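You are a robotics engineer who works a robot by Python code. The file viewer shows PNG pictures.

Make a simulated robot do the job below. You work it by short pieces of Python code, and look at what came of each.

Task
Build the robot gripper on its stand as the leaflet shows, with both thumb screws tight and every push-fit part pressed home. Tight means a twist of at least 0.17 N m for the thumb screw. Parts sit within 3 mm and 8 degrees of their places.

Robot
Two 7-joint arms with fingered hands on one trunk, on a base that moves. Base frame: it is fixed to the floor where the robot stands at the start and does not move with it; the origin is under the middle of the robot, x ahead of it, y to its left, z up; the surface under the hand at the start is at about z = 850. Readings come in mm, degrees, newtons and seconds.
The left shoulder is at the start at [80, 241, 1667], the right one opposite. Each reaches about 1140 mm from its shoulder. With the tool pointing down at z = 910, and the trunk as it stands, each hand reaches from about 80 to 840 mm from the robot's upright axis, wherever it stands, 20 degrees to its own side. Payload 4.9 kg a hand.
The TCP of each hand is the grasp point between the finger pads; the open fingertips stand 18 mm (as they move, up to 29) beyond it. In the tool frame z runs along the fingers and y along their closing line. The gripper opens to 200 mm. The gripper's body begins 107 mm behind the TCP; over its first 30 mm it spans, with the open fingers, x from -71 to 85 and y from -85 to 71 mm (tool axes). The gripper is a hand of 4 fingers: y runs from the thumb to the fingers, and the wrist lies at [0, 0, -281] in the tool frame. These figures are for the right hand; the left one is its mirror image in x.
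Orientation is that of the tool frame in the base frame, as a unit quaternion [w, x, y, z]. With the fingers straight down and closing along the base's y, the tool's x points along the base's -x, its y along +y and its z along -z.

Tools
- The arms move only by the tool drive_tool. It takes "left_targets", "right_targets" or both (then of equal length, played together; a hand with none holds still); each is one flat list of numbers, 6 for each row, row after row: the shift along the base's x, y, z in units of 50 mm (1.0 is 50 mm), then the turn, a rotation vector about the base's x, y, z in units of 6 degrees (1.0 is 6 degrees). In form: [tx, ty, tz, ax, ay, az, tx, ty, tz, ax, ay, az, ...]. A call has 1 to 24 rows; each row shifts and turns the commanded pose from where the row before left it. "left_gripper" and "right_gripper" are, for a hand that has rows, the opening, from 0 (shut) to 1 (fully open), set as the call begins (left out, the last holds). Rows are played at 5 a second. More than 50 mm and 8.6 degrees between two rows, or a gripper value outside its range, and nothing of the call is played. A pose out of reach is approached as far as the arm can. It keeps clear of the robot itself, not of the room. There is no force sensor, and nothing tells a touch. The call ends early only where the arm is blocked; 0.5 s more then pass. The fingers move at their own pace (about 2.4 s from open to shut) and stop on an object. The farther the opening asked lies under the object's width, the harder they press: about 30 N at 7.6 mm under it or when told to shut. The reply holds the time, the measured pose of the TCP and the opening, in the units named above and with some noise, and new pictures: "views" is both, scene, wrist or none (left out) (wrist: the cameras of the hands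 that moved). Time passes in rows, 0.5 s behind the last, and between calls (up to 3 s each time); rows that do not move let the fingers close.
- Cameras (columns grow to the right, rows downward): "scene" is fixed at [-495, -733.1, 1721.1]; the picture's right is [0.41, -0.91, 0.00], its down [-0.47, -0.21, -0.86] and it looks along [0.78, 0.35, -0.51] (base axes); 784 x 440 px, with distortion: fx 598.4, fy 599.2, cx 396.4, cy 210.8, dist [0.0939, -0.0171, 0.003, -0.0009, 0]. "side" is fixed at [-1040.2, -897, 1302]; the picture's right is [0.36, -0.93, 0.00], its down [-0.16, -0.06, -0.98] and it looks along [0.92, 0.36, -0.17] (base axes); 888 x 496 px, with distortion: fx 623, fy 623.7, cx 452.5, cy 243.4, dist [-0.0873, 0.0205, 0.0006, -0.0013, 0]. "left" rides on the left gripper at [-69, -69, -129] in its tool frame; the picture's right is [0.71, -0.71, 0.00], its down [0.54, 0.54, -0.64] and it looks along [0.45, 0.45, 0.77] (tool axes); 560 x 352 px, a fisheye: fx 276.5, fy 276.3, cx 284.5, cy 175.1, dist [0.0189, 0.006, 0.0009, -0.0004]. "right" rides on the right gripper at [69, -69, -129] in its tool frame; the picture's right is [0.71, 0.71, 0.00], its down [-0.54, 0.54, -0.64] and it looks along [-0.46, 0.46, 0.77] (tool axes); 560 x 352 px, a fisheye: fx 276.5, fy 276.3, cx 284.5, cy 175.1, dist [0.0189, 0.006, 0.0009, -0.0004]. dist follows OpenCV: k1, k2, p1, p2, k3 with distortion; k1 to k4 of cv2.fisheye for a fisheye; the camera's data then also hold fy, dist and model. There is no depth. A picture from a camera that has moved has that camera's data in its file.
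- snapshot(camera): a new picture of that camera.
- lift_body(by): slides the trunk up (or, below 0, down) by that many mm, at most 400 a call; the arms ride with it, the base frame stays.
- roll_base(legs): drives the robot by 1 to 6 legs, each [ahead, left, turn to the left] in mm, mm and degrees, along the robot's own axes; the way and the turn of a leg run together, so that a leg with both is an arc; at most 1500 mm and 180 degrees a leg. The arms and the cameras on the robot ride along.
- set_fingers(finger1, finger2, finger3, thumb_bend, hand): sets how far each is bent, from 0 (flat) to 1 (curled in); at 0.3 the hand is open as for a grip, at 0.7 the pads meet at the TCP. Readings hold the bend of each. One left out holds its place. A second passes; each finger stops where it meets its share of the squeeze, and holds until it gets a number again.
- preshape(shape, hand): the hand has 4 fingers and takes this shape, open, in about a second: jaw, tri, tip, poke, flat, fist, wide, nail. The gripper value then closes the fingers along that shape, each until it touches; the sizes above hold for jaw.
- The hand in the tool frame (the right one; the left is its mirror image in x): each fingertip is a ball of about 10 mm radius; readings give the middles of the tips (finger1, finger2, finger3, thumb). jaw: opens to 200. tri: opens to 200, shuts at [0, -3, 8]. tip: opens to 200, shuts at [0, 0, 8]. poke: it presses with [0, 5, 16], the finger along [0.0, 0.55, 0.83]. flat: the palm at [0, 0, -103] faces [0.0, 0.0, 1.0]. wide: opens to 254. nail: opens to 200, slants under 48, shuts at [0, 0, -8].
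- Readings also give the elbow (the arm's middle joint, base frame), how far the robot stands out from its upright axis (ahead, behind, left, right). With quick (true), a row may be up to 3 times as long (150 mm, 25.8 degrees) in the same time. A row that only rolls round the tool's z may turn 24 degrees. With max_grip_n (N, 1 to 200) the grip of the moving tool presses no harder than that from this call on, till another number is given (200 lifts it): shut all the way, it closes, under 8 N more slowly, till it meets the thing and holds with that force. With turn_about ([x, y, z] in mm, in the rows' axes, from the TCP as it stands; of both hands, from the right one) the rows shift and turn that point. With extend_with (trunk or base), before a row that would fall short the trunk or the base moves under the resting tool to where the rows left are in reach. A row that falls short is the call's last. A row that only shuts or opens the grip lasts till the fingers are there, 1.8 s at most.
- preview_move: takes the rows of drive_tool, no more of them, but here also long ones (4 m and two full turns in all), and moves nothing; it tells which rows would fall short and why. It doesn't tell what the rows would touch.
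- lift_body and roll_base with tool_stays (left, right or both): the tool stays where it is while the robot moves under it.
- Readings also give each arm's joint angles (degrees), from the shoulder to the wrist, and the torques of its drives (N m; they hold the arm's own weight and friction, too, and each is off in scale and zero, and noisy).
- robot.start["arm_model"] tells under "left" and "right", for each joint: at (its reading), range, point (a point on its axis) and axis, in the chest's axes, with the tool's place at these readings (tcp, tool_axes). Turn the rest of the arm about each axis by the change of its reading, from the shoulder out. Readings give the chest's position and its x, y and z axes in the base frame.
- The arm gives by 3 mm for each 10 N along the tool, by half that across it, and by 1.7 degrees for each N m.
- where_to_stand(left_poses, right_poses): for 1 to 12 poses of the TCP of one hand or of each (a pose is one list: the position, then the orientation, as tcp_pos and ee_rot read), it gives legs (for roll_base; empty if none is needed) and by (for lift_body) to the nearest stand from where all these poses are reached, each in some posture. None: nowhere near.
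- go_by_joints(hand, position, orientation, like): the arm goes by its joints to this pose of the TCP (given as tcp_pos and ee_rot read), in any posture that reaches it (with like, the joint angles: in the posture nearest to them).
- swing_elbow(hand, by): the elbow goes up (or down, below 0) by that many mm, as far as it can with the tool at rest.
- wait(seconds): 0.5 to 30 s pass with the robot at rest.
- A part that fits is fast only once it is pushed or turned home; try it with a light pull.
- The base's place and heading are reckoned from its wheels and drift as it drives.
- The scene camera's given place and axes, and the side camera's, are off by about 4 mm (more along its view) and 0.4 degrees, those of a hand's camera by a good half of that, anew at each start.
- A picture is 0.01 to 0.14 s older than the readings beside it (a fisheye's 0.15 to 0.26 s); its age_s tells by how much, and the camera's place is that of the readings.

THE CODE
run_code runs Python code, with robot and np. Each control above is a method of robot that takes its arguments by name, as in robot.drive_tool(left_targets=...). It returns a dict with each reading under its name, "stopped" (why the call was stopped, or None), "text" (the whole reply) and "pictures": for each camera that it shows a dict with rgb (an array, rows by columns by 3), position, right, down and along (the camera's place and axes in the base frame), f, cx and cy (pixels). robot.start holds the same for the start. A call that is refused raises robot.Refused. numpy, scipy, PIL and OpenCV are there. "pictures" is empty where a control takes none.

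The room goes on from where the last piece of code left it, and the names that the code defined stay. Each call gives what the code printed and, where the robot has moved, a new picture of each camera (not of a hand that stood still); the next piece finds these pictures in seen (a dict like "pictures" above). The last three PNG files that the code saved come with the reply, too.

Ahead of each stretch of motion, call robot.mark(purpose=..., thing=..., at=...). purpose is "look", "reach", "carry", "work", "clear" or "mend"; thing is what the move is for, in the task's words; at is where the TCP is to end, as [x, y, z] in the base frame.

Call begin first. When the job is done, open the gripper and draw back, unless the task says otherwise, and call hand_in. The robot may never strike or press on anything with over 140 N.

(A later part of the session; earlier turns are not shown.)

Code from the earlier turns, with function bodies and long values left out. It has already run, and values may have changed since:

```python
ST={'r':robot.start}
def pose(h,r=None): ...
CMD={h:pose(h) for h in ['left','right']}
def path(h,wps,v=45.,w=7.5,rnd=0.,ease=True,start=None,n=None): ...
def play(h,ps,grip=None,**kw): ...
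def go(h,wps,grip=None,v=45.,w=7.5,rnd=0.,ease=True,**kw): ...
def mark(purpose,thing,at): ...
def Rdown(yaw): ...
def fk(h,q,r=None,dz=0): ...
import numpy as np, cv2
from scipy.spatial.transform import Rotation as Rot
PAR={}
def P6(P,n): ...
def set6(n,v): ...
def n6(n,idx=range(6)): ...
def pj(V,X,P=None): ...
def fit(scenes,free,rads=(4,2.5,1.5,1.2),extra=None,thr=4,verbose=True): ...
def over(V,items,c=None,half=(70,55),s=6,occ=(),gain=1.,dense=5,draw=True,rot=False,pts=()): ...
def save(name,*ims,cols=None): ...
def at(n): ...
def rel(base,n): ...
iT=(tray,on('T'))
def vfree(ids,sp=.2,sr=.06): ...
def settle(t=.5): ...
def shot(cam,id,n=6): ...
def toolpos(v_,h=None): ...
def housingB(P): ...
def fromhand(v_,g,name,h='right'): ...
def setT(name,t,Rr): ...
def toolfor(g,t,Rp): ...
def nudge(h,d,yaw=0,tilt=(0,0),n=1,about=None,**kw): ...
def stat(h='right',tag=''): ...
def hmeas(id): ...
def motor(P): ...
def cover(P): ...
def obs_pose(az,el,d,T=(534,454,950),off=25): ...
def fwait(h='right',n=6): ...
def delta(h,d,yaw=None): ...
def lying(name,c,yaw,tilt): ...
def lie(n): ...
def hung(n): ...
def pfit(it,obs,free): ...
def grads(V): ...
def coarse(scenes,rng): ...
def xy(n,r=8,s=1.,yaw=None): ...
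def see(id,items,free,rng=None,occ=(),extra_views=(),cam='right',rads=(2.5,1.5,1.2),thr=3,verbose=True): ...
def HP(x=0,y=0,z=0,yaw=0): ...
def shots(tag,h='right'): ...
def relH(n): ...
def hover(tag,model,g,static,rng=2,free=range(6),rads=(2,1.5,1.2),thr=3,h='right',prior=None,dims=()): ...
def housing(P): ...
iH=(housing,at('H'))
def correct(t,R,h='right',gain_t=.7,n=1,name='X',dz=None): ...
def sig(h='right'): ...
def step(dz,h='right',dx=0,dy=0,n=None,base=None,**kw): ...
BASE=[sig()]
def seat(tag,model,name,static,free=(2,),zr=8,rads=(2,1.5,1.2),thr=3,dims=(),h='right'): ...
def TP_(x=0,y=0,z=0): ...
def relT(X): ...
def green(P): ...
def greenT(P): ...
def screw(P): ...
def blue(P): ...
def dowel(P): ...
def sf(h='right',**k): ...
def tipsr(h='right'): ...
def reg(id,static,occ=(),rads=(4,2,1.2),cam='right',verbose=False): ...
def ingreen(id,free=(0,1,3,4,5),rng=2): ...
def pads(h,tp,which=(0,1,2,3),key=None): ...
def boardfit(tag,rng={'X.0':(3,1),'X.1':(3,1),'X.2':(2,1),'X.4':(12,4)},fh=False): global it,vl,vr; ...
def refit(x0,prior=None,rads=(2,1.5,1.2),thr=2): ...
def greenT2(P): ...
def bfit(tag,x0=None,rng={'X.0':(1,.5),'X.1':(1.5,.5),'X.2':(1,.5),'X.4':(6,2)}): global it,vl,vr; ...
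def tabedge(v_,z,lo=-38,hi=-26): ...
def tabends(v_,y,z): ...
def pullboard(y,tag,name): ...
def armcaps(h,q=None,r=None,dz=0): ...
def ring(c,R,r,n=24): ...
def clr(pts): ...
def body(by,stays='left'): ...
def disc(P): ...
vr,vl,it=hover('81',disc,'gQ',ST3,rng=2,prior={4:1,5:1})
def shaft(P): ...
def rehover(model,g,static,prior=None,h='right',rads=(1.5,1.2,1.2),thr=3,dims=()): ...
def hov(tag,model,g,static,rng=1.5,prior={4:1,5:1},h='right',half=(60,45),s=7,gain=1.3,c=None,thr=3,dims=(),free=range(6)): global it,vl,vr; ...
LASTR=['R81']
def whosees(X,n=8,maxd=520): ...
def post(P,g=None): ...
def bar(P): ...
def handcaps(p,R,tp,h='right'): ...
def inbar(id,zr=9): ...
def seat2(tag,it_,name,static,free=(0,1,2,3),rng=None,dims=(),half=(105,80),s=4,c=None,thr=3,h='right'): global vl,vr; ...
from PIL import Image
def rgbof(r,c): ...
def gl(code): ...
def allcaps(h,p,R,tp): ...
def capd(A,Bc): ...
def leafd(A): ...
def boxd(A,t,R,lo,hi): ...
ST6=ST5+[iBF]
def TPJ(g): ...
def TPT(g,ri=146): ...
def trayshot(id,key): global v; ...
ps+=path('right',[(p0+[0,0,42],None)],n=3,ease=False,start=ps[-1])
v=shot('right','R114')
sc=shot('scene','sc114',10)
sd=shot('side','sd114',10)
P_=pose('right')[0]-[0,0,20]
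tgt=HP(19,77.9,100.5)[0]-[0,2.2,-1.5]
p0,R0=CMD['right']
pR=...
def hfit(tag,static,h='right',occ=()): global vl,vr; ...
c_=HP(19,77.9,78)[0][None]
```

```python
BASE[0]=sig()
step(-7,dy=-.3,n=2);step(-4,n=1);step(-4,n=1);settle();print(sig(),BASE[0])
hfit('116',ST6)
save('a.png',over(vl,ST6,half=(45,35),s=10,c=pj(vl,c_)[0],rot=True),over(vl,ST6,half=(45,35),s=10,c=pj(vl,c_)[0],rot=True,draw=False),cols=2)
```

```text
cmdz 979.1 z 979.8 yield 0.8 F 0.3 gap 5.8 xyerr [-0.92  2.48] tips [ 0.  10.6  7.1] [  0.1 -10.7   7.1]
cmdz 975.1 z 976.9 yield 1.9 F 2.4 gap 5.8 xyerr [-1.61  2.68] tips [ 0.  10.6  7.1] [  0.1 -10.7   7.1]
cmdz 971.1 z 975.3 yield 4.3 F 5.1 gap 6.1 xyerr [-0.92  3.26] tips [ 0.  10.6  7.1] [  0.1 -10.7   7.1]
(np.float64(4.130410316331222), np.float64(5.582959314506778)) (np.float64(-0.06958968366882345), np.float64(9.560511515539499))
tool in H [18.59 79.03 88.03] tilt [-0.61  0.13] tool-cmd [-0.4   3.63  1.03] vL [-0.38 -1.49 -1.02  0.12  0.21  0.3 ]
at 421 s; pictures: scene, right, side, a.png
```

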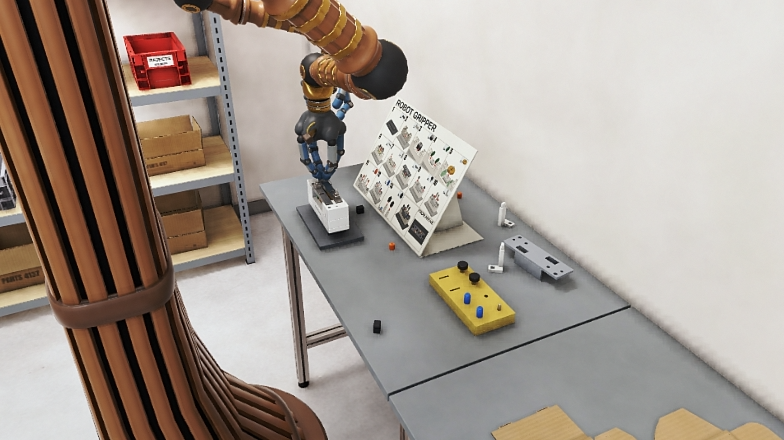

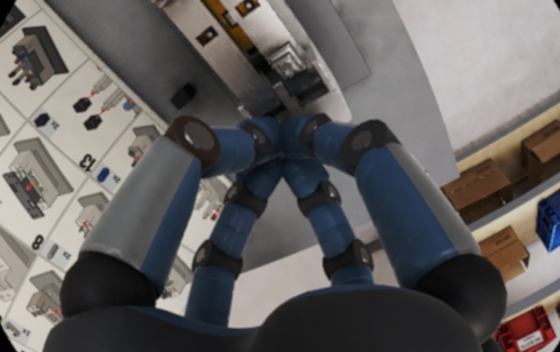

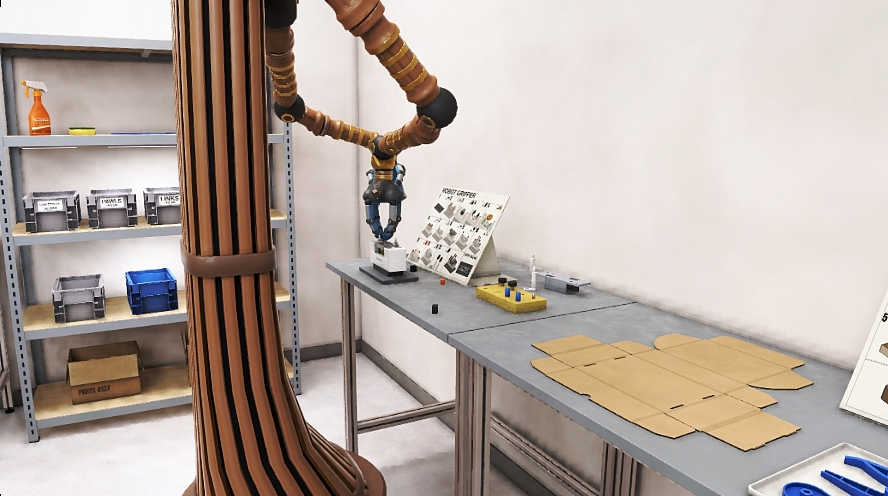

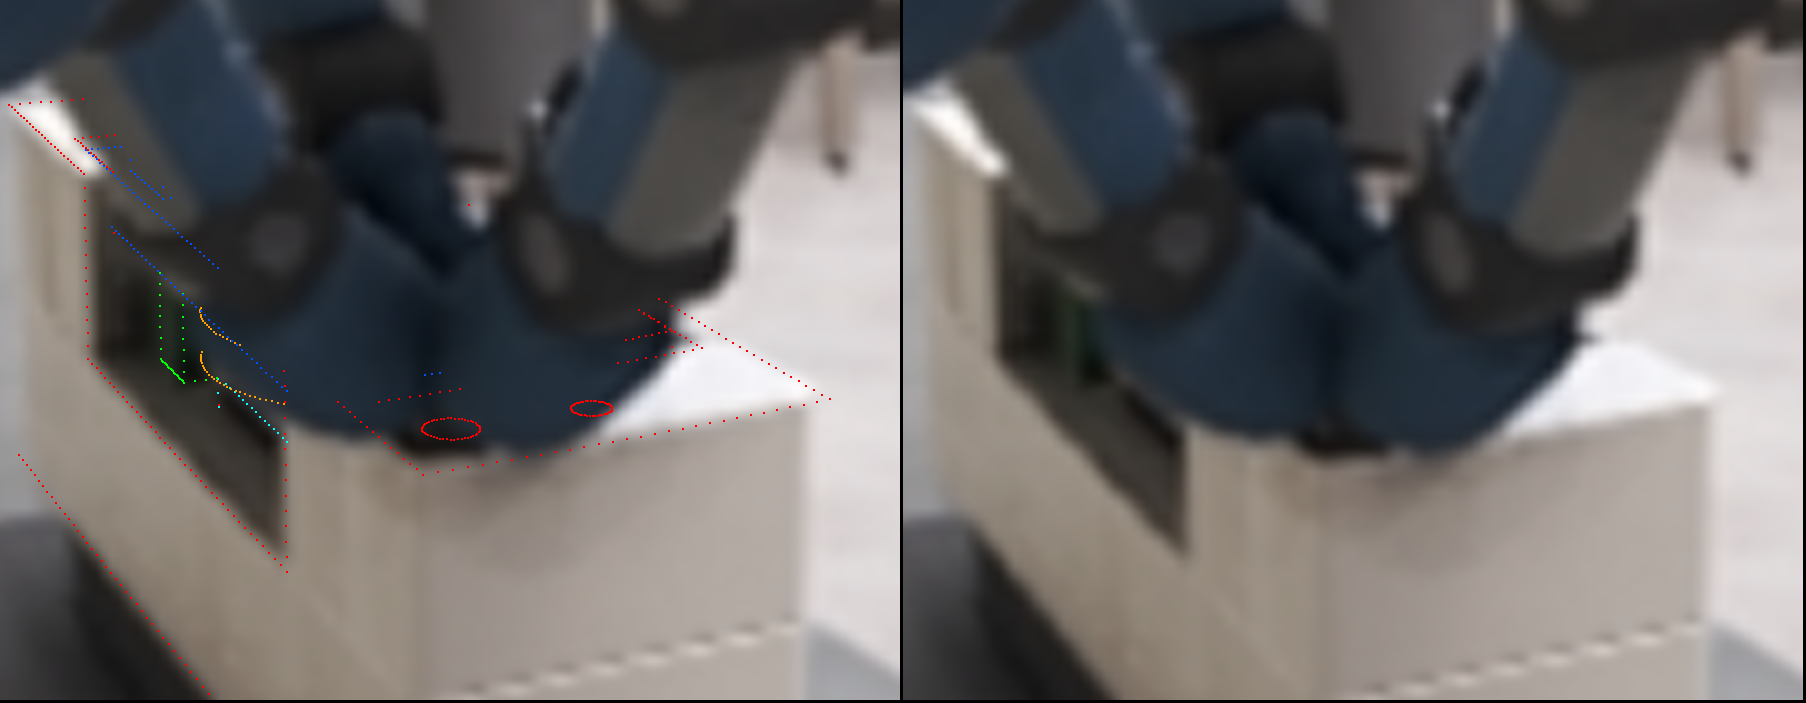

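```python
mark('work','first dowel',HP(19,77.9,80)[0])
step(-3,dy=-.7,n=1);step(-3,n=1);settle();print(sig(),BASE[0]);tipsr()
hfit('117',ST6)
save('a.png',over(vr,ST6,half=(30,30),s=12,c=(283,155),gain=2,draw=False),over(vl,ST6,half=(45,30),s=12,c=pj(vl,c_)[0],rot=True,draw=False),cols=2)
```

```text
cmdz 968.1 z 970.6 yield 2.6 F 5.5 gap 6.0 xyerr [0.2  3.08] tips [ 0.  10.6  7.1] [  0.  -10.9   7.2]
cmdz 965.1 z 970.5 yield 5.5 F 9.2 gap 5.6 xyerr [0.46 2.77] tips [ 0.  10.6  7.1] [  0.  -10.9   7.2]
(np.float64(5.530410316331199), np.float64(0.3752119490855915)) (np.float64(-0.06958968366882345), np.float64(9.560511515539499))
[[9.5, 0.2, 6.5], [0.0, 10.6, 7.1], [-11.9, 0.2, 6.8], [0.0, -10.9, 7.2]] [0.7, 0.7, 0.7, 0.69] 4.9
tool in H [19.1  78.39 84.48] tilt [-0.55 -0.07] tool-cmd [0.11 3.69 3.48] vL [ 0.61 -0.16  0.24 -0.06  0.13  0.35]
at 423 s; pictures: scene, right, side, a.png
```

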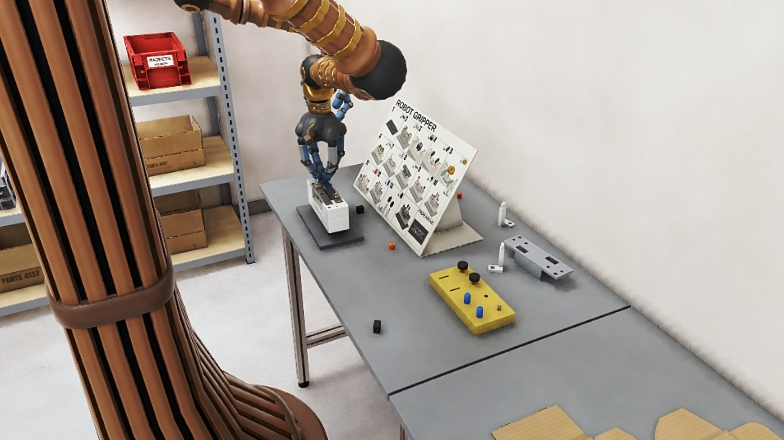

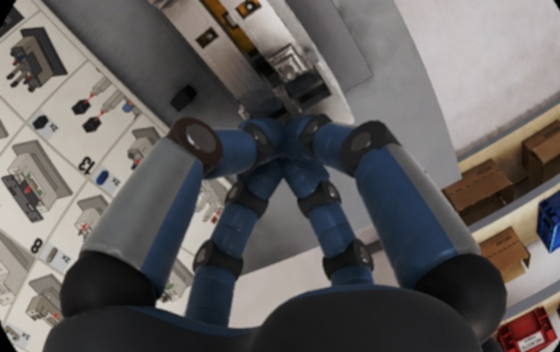

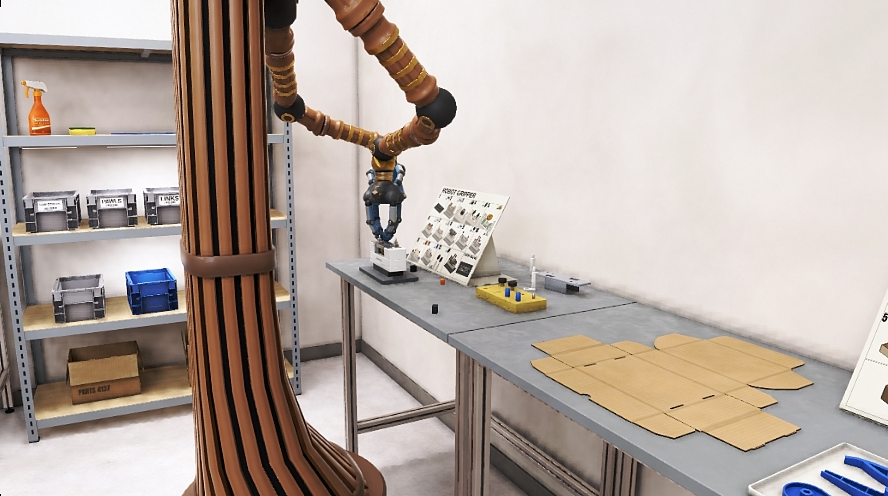

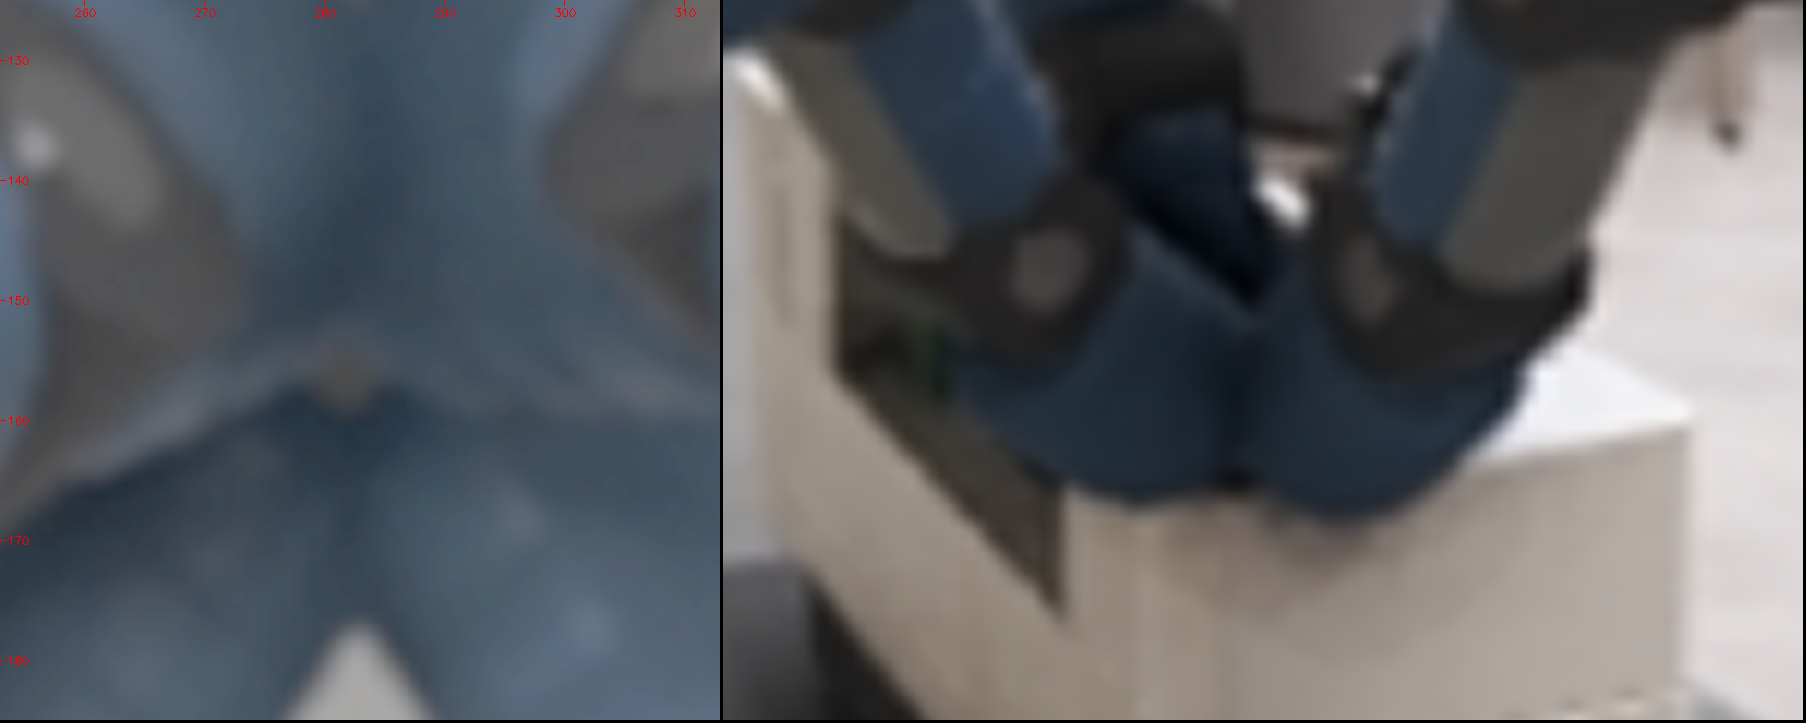

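```python
ps=path('right',[(CMD['right'][0]+[0,0,5],None)],n=2,ease=False)
play('right',ps+[ps[-1]],grip=16/200,max_grip_n=200);tipsr()
go('right',[(CMD['right'][0]+[0,0,17],None)],v=9);settle()
hfit('118',ST6)
PAR['dvis']=11;PAR['dr2']=2.2
set6('DL',[19,77.9,79.5,0,0,0]);iDL=(dowel,rel(at('H'),'DL'))
coarse([(vr,[iDL],ST6),(vl,[iDL],ST6)],{'DL.2':(5,.5)});fit([(vr,[iDL],ST6),(vl,[iDL],ST6)],n6('DL',(0,1,2)),rads=(1.5,1.2),thr=2,verbose=False);print(P6(PAR,'DL'))
def dshow(it_,static,hr=(30,30),hl=(30,30),s=12,g=1.6):
    c_=it_[1](PAR,None)[0][None];ca=pj(vr,c_)[0];cb=pj(vl,c_)[0]
    save('a.png',over(vr,[it_]+static,half=hr,s=s,c=ca,gain=g),over(vl,[it_]+static,half=hl,s=s,c=cb,rot=True),over(vr,[it_],half=hr,s=s,c=ca,gain=g,draw=False),over(vl,[it_],half=hl,s=s,c=cb,rot=True,draw=False),cols=2)
dshow(iDL,[iH])
```

```text
[[13.9, -0.3, 5.9], [0.3, 15.3, 6.1], [-17.0, 0.3, 6.9], [-0.2, -15.3, 6.4]] [0.69, 0.69, 0.68, 0.67] 16.9
tool in H [18.46 78.14 98.39] tilt [-0.56  0.05] tool-cmd [-0.54  3.45 -4.61] vL [-0.1  -0.02 -0.82 -0.07  0.17  0.24]
[19.65 78.54 82.52  0.    0.    0.  ]
at 425 s; pictures: scene, right, side, a.png
```

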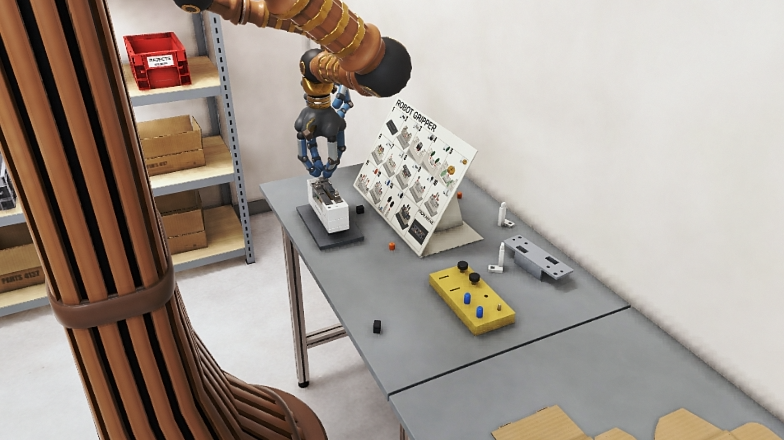

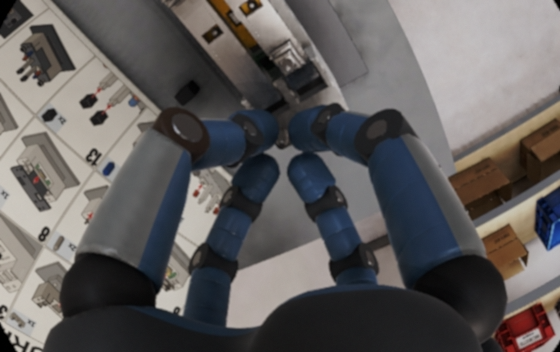

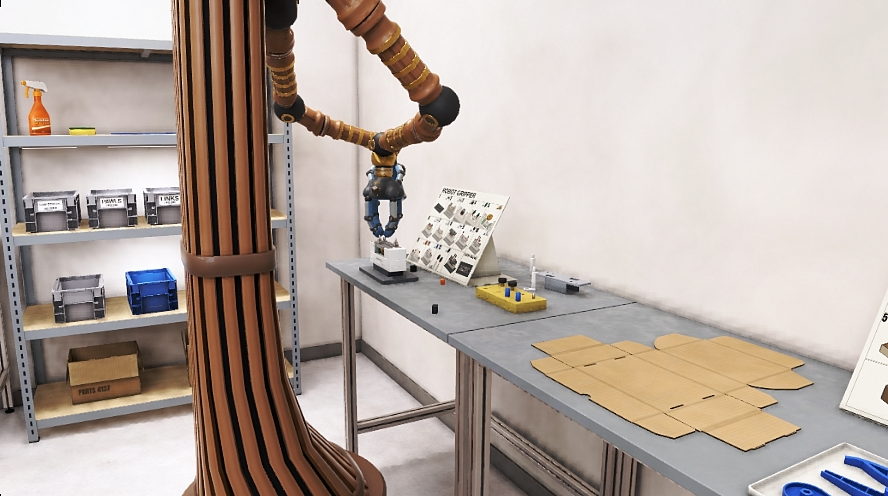

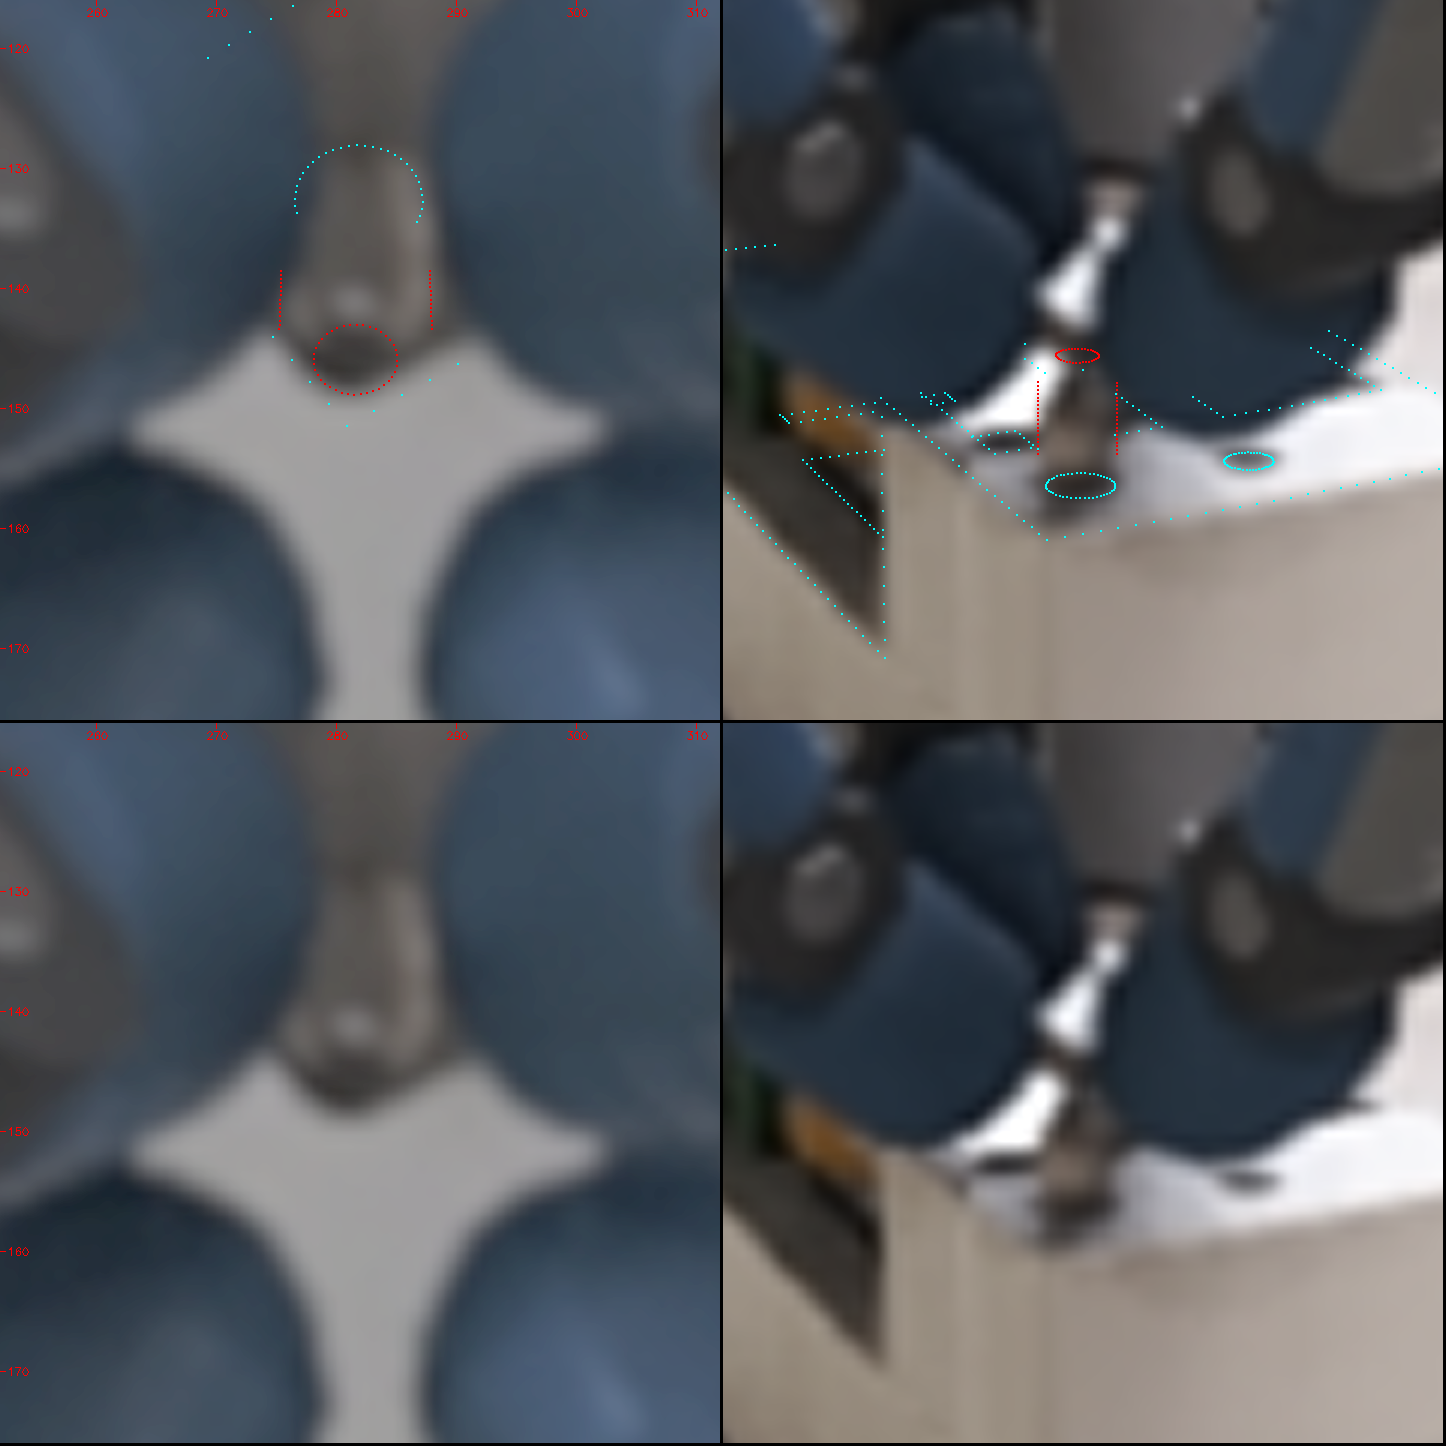

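```python
play('right',[CMD['right']]*2,grip=0.0,max_grip_n=200);fwait();tipsr();BASE[0]=sig();print(BASE[0])
step(-6,dx=.6,n=2)
for i in range(4):
    y_,F_=step(-3.5,n=1)
    if y_>13: break
```

```text
[[9.4, 1.6, 9.2], [-0.8, 9.1, 9.2], [-9.1, 1.1, 9.9], [1.0, -8.2, 9.2]] [0.69, 0.69, 0.69, 0.7] 0.0
(np.float64(-1.6695896836688462), np.float64(8.510593050217263))
cmdz 981.1 z 982.3 yield 2.9 F 0.6 gap 0.0 xyerr [-0.41  2.94] tips [-1.   8.3  7.7] [-0.1 -5.6  8.7]
cmdz 977.6 z 980.1 yield 4.2 F 3.3 gap 0.0 xyerr [-0.36  3.5 ] tips [-1.2  8.1  9.2] [ 0.9 -6.9  9. ]
cmdz 974.1 z 978.7 yield 6.3 F 6.6 gap 0.0 xyerr [-0.67  4.03] tips [-1.1  6.9  8.7] [-0.6 -6.3  7.6]
cmdz 970.6 z 978.4 yield 9.5 F 10.1 gap 0.0 xyerr [-0.6   3.95] tips [-1.1  6.9  8.7] [-0.6 -6.3  7.6]
cmdz 967.1 z 978.8 yield 13.4 F 12.9 gap 0.0 xyerr [0.55 3.35] tips [0.2 6.8 8.2] [-0.6 -6.3  7.6]
at 431 s; pictures: scene, right, side
```

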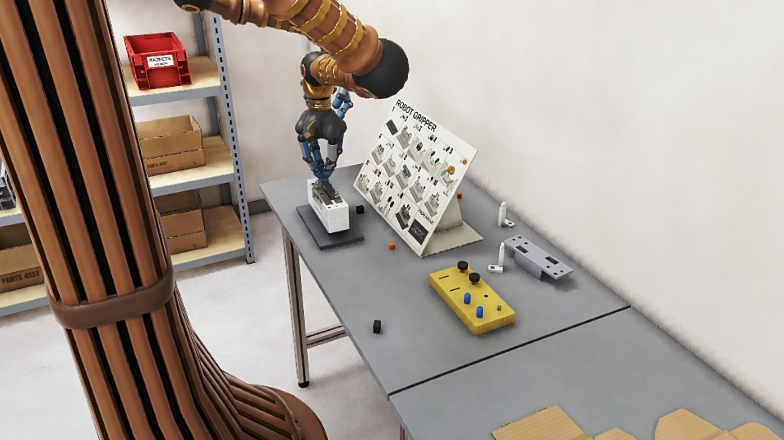

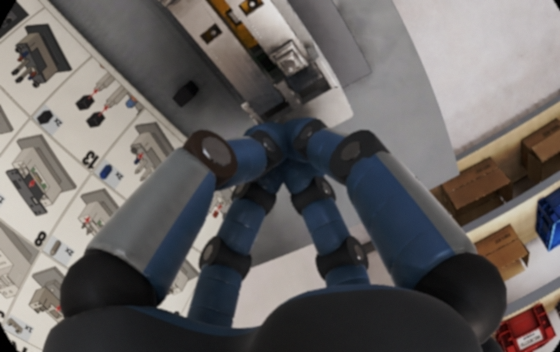

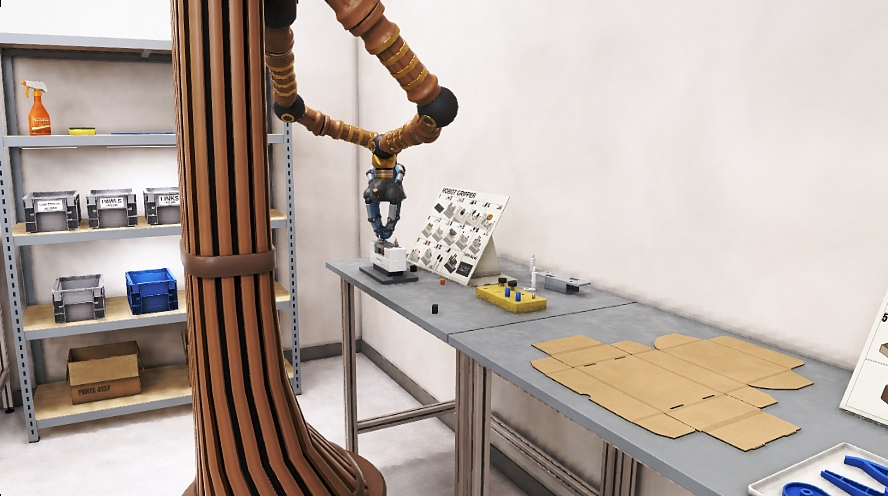

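```python
def jac(h='right',r=None):
    r=r or ST['r'];q=np.array(r[h+'_joint angles'],float);p0,R0,_=fk(h,q,r);J=np.zeros((6,7))
    for i in range(7):
        dq=q.copy();dq[i]+=.01;p1,R1,_=fk(h,dq,r);J[:3,i]=(p1-p0)/np.radians(.01)/1000;J[3:,i]=Rot.from_matrix(R1@R0.T).as_rotvec()/np.radians(.01)
    return J
def tq(h='right',n=1):
    return np.array(ST['r'][h+'_joint torques'],float)
J=jac();print(J.round(2));print(tq(),'free earlier',[1.18,28.13,10.48,3.88,-0.32,-0.2,-0.25])
dt=tq()-np.array([1.18,28.13,10.48,3.88,-0.32,-0.2,-0.25]);print(np.linalg.lstsq(J[:3].T,dt,rcond=None)[0],dt)
hfit('119',ST6)
save('a.png',over(vl,[iH],half=(45,30),s=12,c=pj(vl,c_)[0],rot=True,draw=True),over(vl,ST6,half=(45,30),s=12,c=pj(vl,c_)[0],rot=True,draw=False),cols=2)
```

```text
[[ 0.47  0.68  0.26 -0.38 -0.27 -0.02  0.  ]
 [-0.34  0.07  0.3   0.25 -0.02  0.28 -0.  ]
 [ 0.    0.38  0.33  0.25 -0.    0.   -0.  ]
 [ 0.    0.1   0.76  0.62 -0.06  1.    0.  ]
 [-0.   -1.    0.07  0.2   0.98  0.07  0.  ]
 [-1.    0.   -0.65  0.75 -0.21  0.   -1.  ]]
[ 0.31 15.19  3.38 -1.77 -0.16  0.19 -0.3 ] free earlier [1.18, 28.13, 10.48, 3.88, -0.32, -0.2, -0.25]
[ -1.64   2.7  -27.6 ] [ -0.87 -12.94  -7.1   -5.65   0.16   0.39  -0.05]
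tool in H [20.1  78.43 92.12] tilt [-0.45  0.38] tool-cmd [0.51 3.72 9.12] vL [-0.26  0.21  0.45 -0.11  0.21  0.28]
at 431 s; pictures: none, as the robot has not moved
```

View /tmp/a.png

```text
The path /tmp/a.png does not exist. Please provide a valid path.
```

```python
import os;print(os.getcwd(),os.listdir('.'))
save('b.png',over(vl,[iH],half=(45,30),s=10,c=pj(vl,c_)[0],rot=True,draw=True),over(vl,ST6,half=(45,30),s=10,c=pj(vl,c_)[0],rot=True,draw=False),cols=2)
```

```text
/workdir/runs/start0 ['now.json', '.link', '.new', 'a.png', '.mark', 'c.png', '.shown', 'vis.py', 'vis2.py', 'printed.txt', '__pycache__', 'pics', 'leaf.pkl', 'b.png']
at 431 s; pictures: b.png
```

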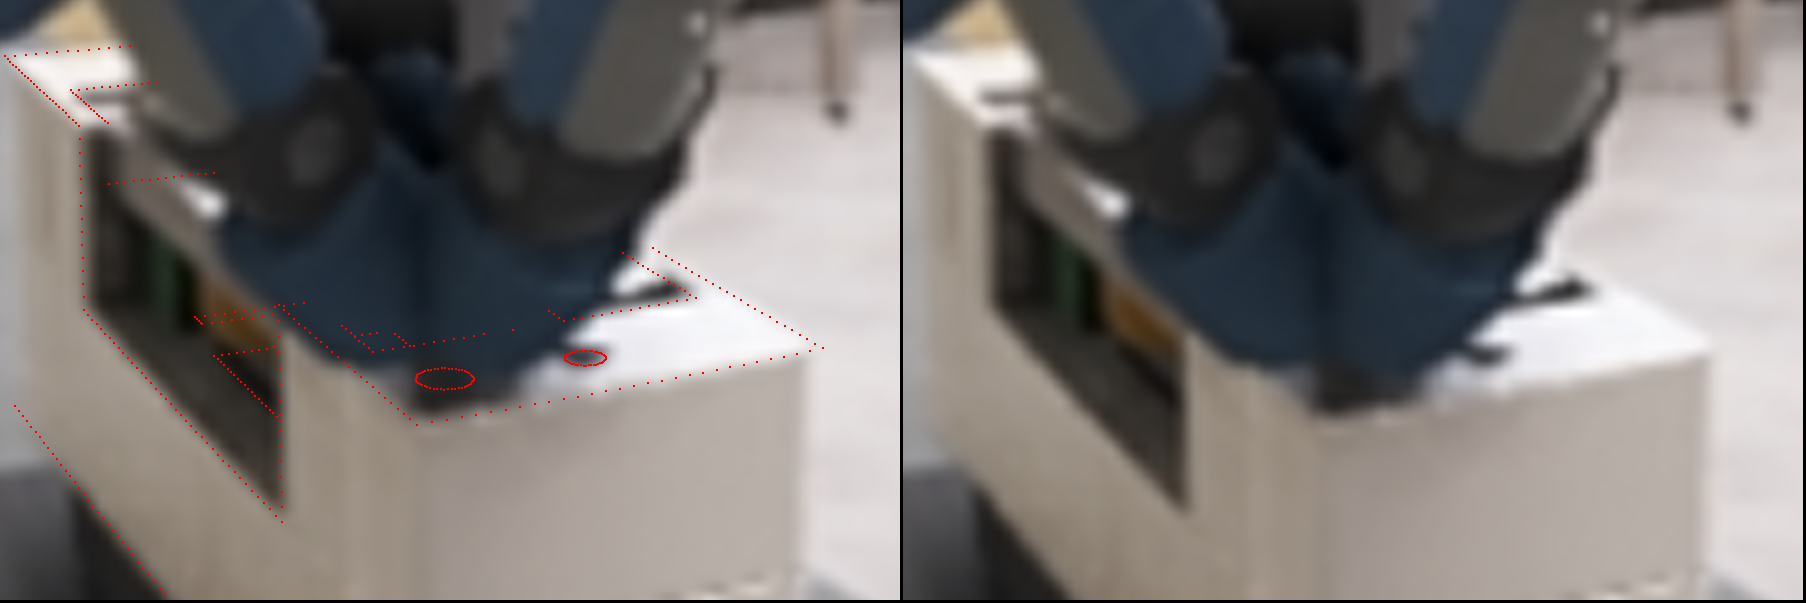

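```python
F0={}
def fzero(h='right'): F0[h]=tq(h)
def fest(h='right'):
    return -np.linalg.lstsq(jac(h)[:3].T,tq(h)-F0[h],rcond=None)[0]   # force on the hand (z>0: pressing)
p0=CMD['right'][0].copy()
ps=path('right',[(np.r_[p0[:2]-[.4,0],986.5],None)],n=4,ease=False)
play('right',ps);play('right',[CMD['right']]*1,grip=17/200);fwait()
hfit('120',ST6)
coarse([(vr,[iDL],ST6),(vl,[iDL],ST6)],{'DL.2':(5,.5)});fit([(vr,[iDL],ST6),(vl,[iDL],ST6)],n6('DL',(2,)),rads=(1.5,1.2),thr=2,verbose=False);print(P6(PAR,'DL'))
dshow(iDL,[iH])
```

```text
tool in H [19.31 78.12 99.33] tilt [-0.53  0.09] tool-cmd [ 0.11  3.42 -3.1 ] vL [ 0.68 -0.89 -1.27 -0.07  0.2   0.21]
[19.65 78.54 82.64  0.    0.    0.  ]
at 434 s; pictures: scene, right, side, a.png
```

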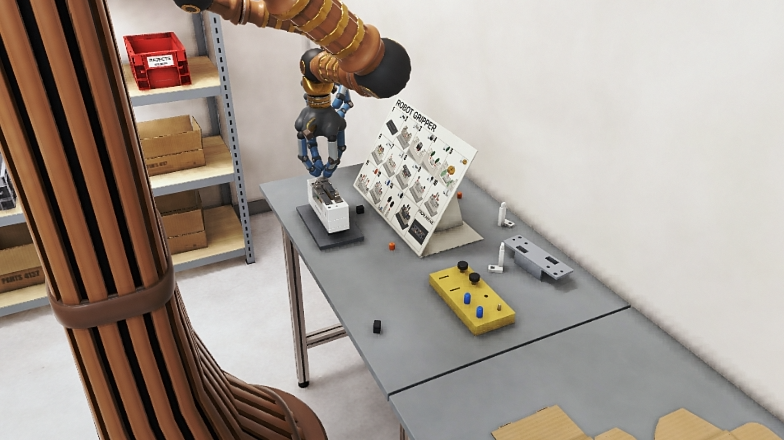

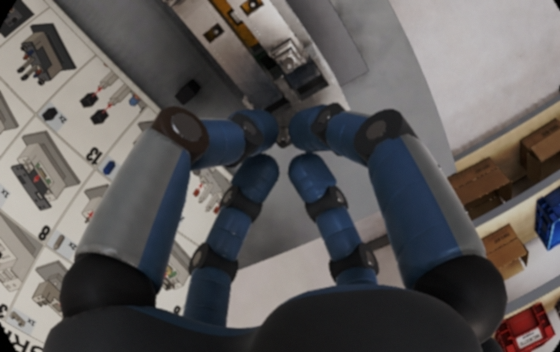

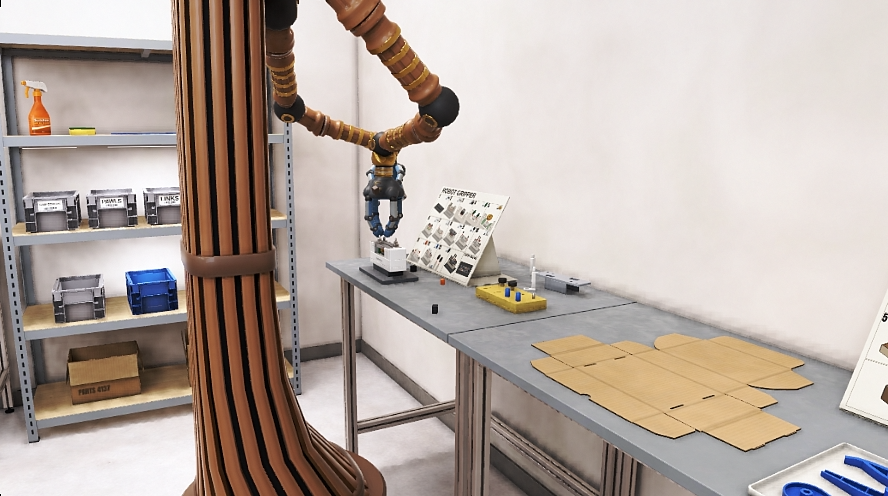

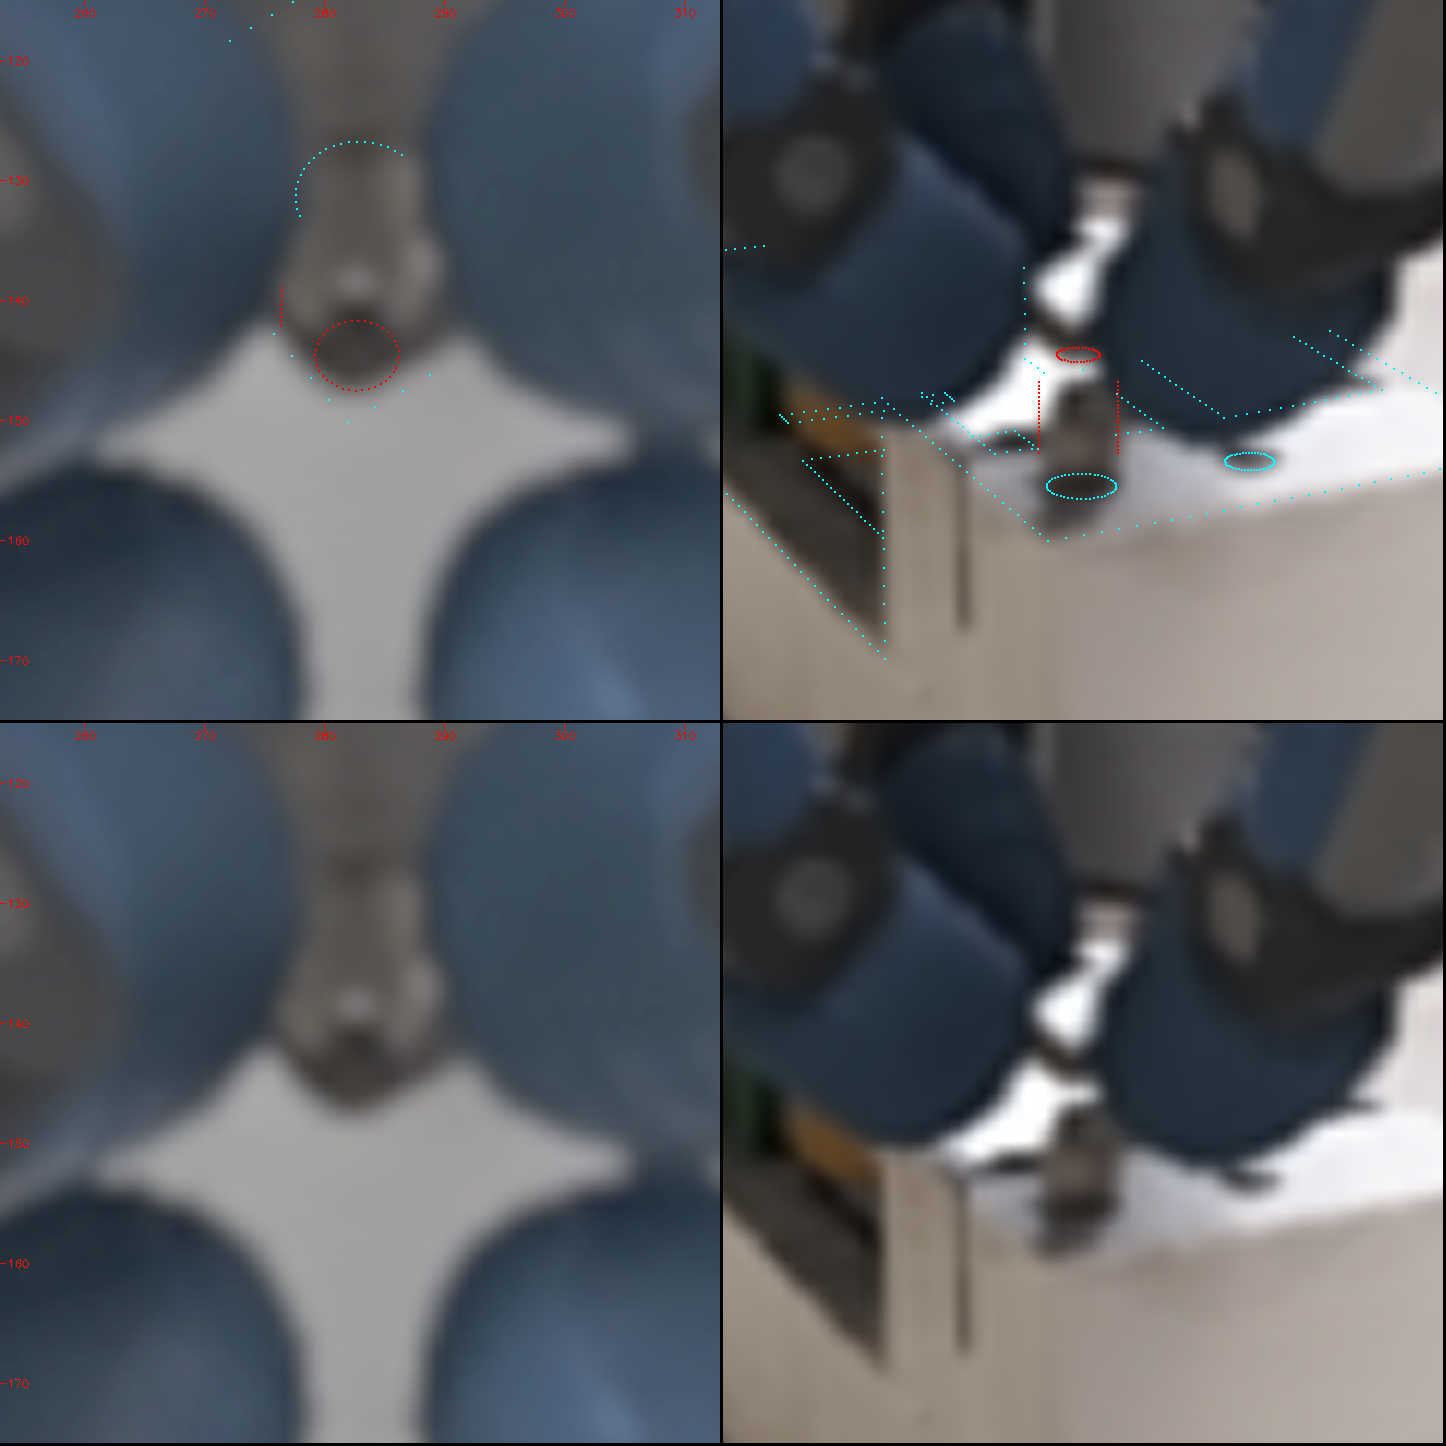

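```python
set6('DL',[19,77.9,79.6,0,0,0])
def pulltest(z_cmd,up=14,grip_n=2.5,h='right'):
    go(h,[(np.r_[CMD[h][0][:2],z_cmd],None)],v=8);play(h,[CMD[h]]*2,grip=0,max_grip_n=grip_n);fwait();tipsr();fzero();z0=pose(h)[0][2]
    for i in range(int(up/3.5)):
        nudge(h,[0,0,3.5],n=1);print('dz %.1f F'%(pose(h)[0][2]-z0),fest().round(1),'gap',ST['r'][h+'_finger_gap'])
pulltest(971.5,up=10.5)
hfit('121',ST6)
dshow(iDL,[iH])
```

```text
[[10.9, 0.1, 8.1], [0.0, 12.0, 7.9], [-12.2, 0.1, 8.2], [-0.5, -11.1, 7.7]] [0.69, 0.69, 0.69, 0.69] 2.5
dz 1.3 F [-0.6 -0.8 -3.8] gap 2.6
dz 5.0 F [-0.2 -0.9 -2.3] gap 2.8
dz 8.4 F [-0.6  0.2 -2.9] gap 0.3
tool in H [17.99 78.49 95.12] tilt [-0.48  0.19] tool-cmd [-1.2   3.8  -2.81] vL [ 0.66 -0.2  -1.36 -0.13  0.18  0.24]
at 440 s; pictures: scene, right, side, a.png
```

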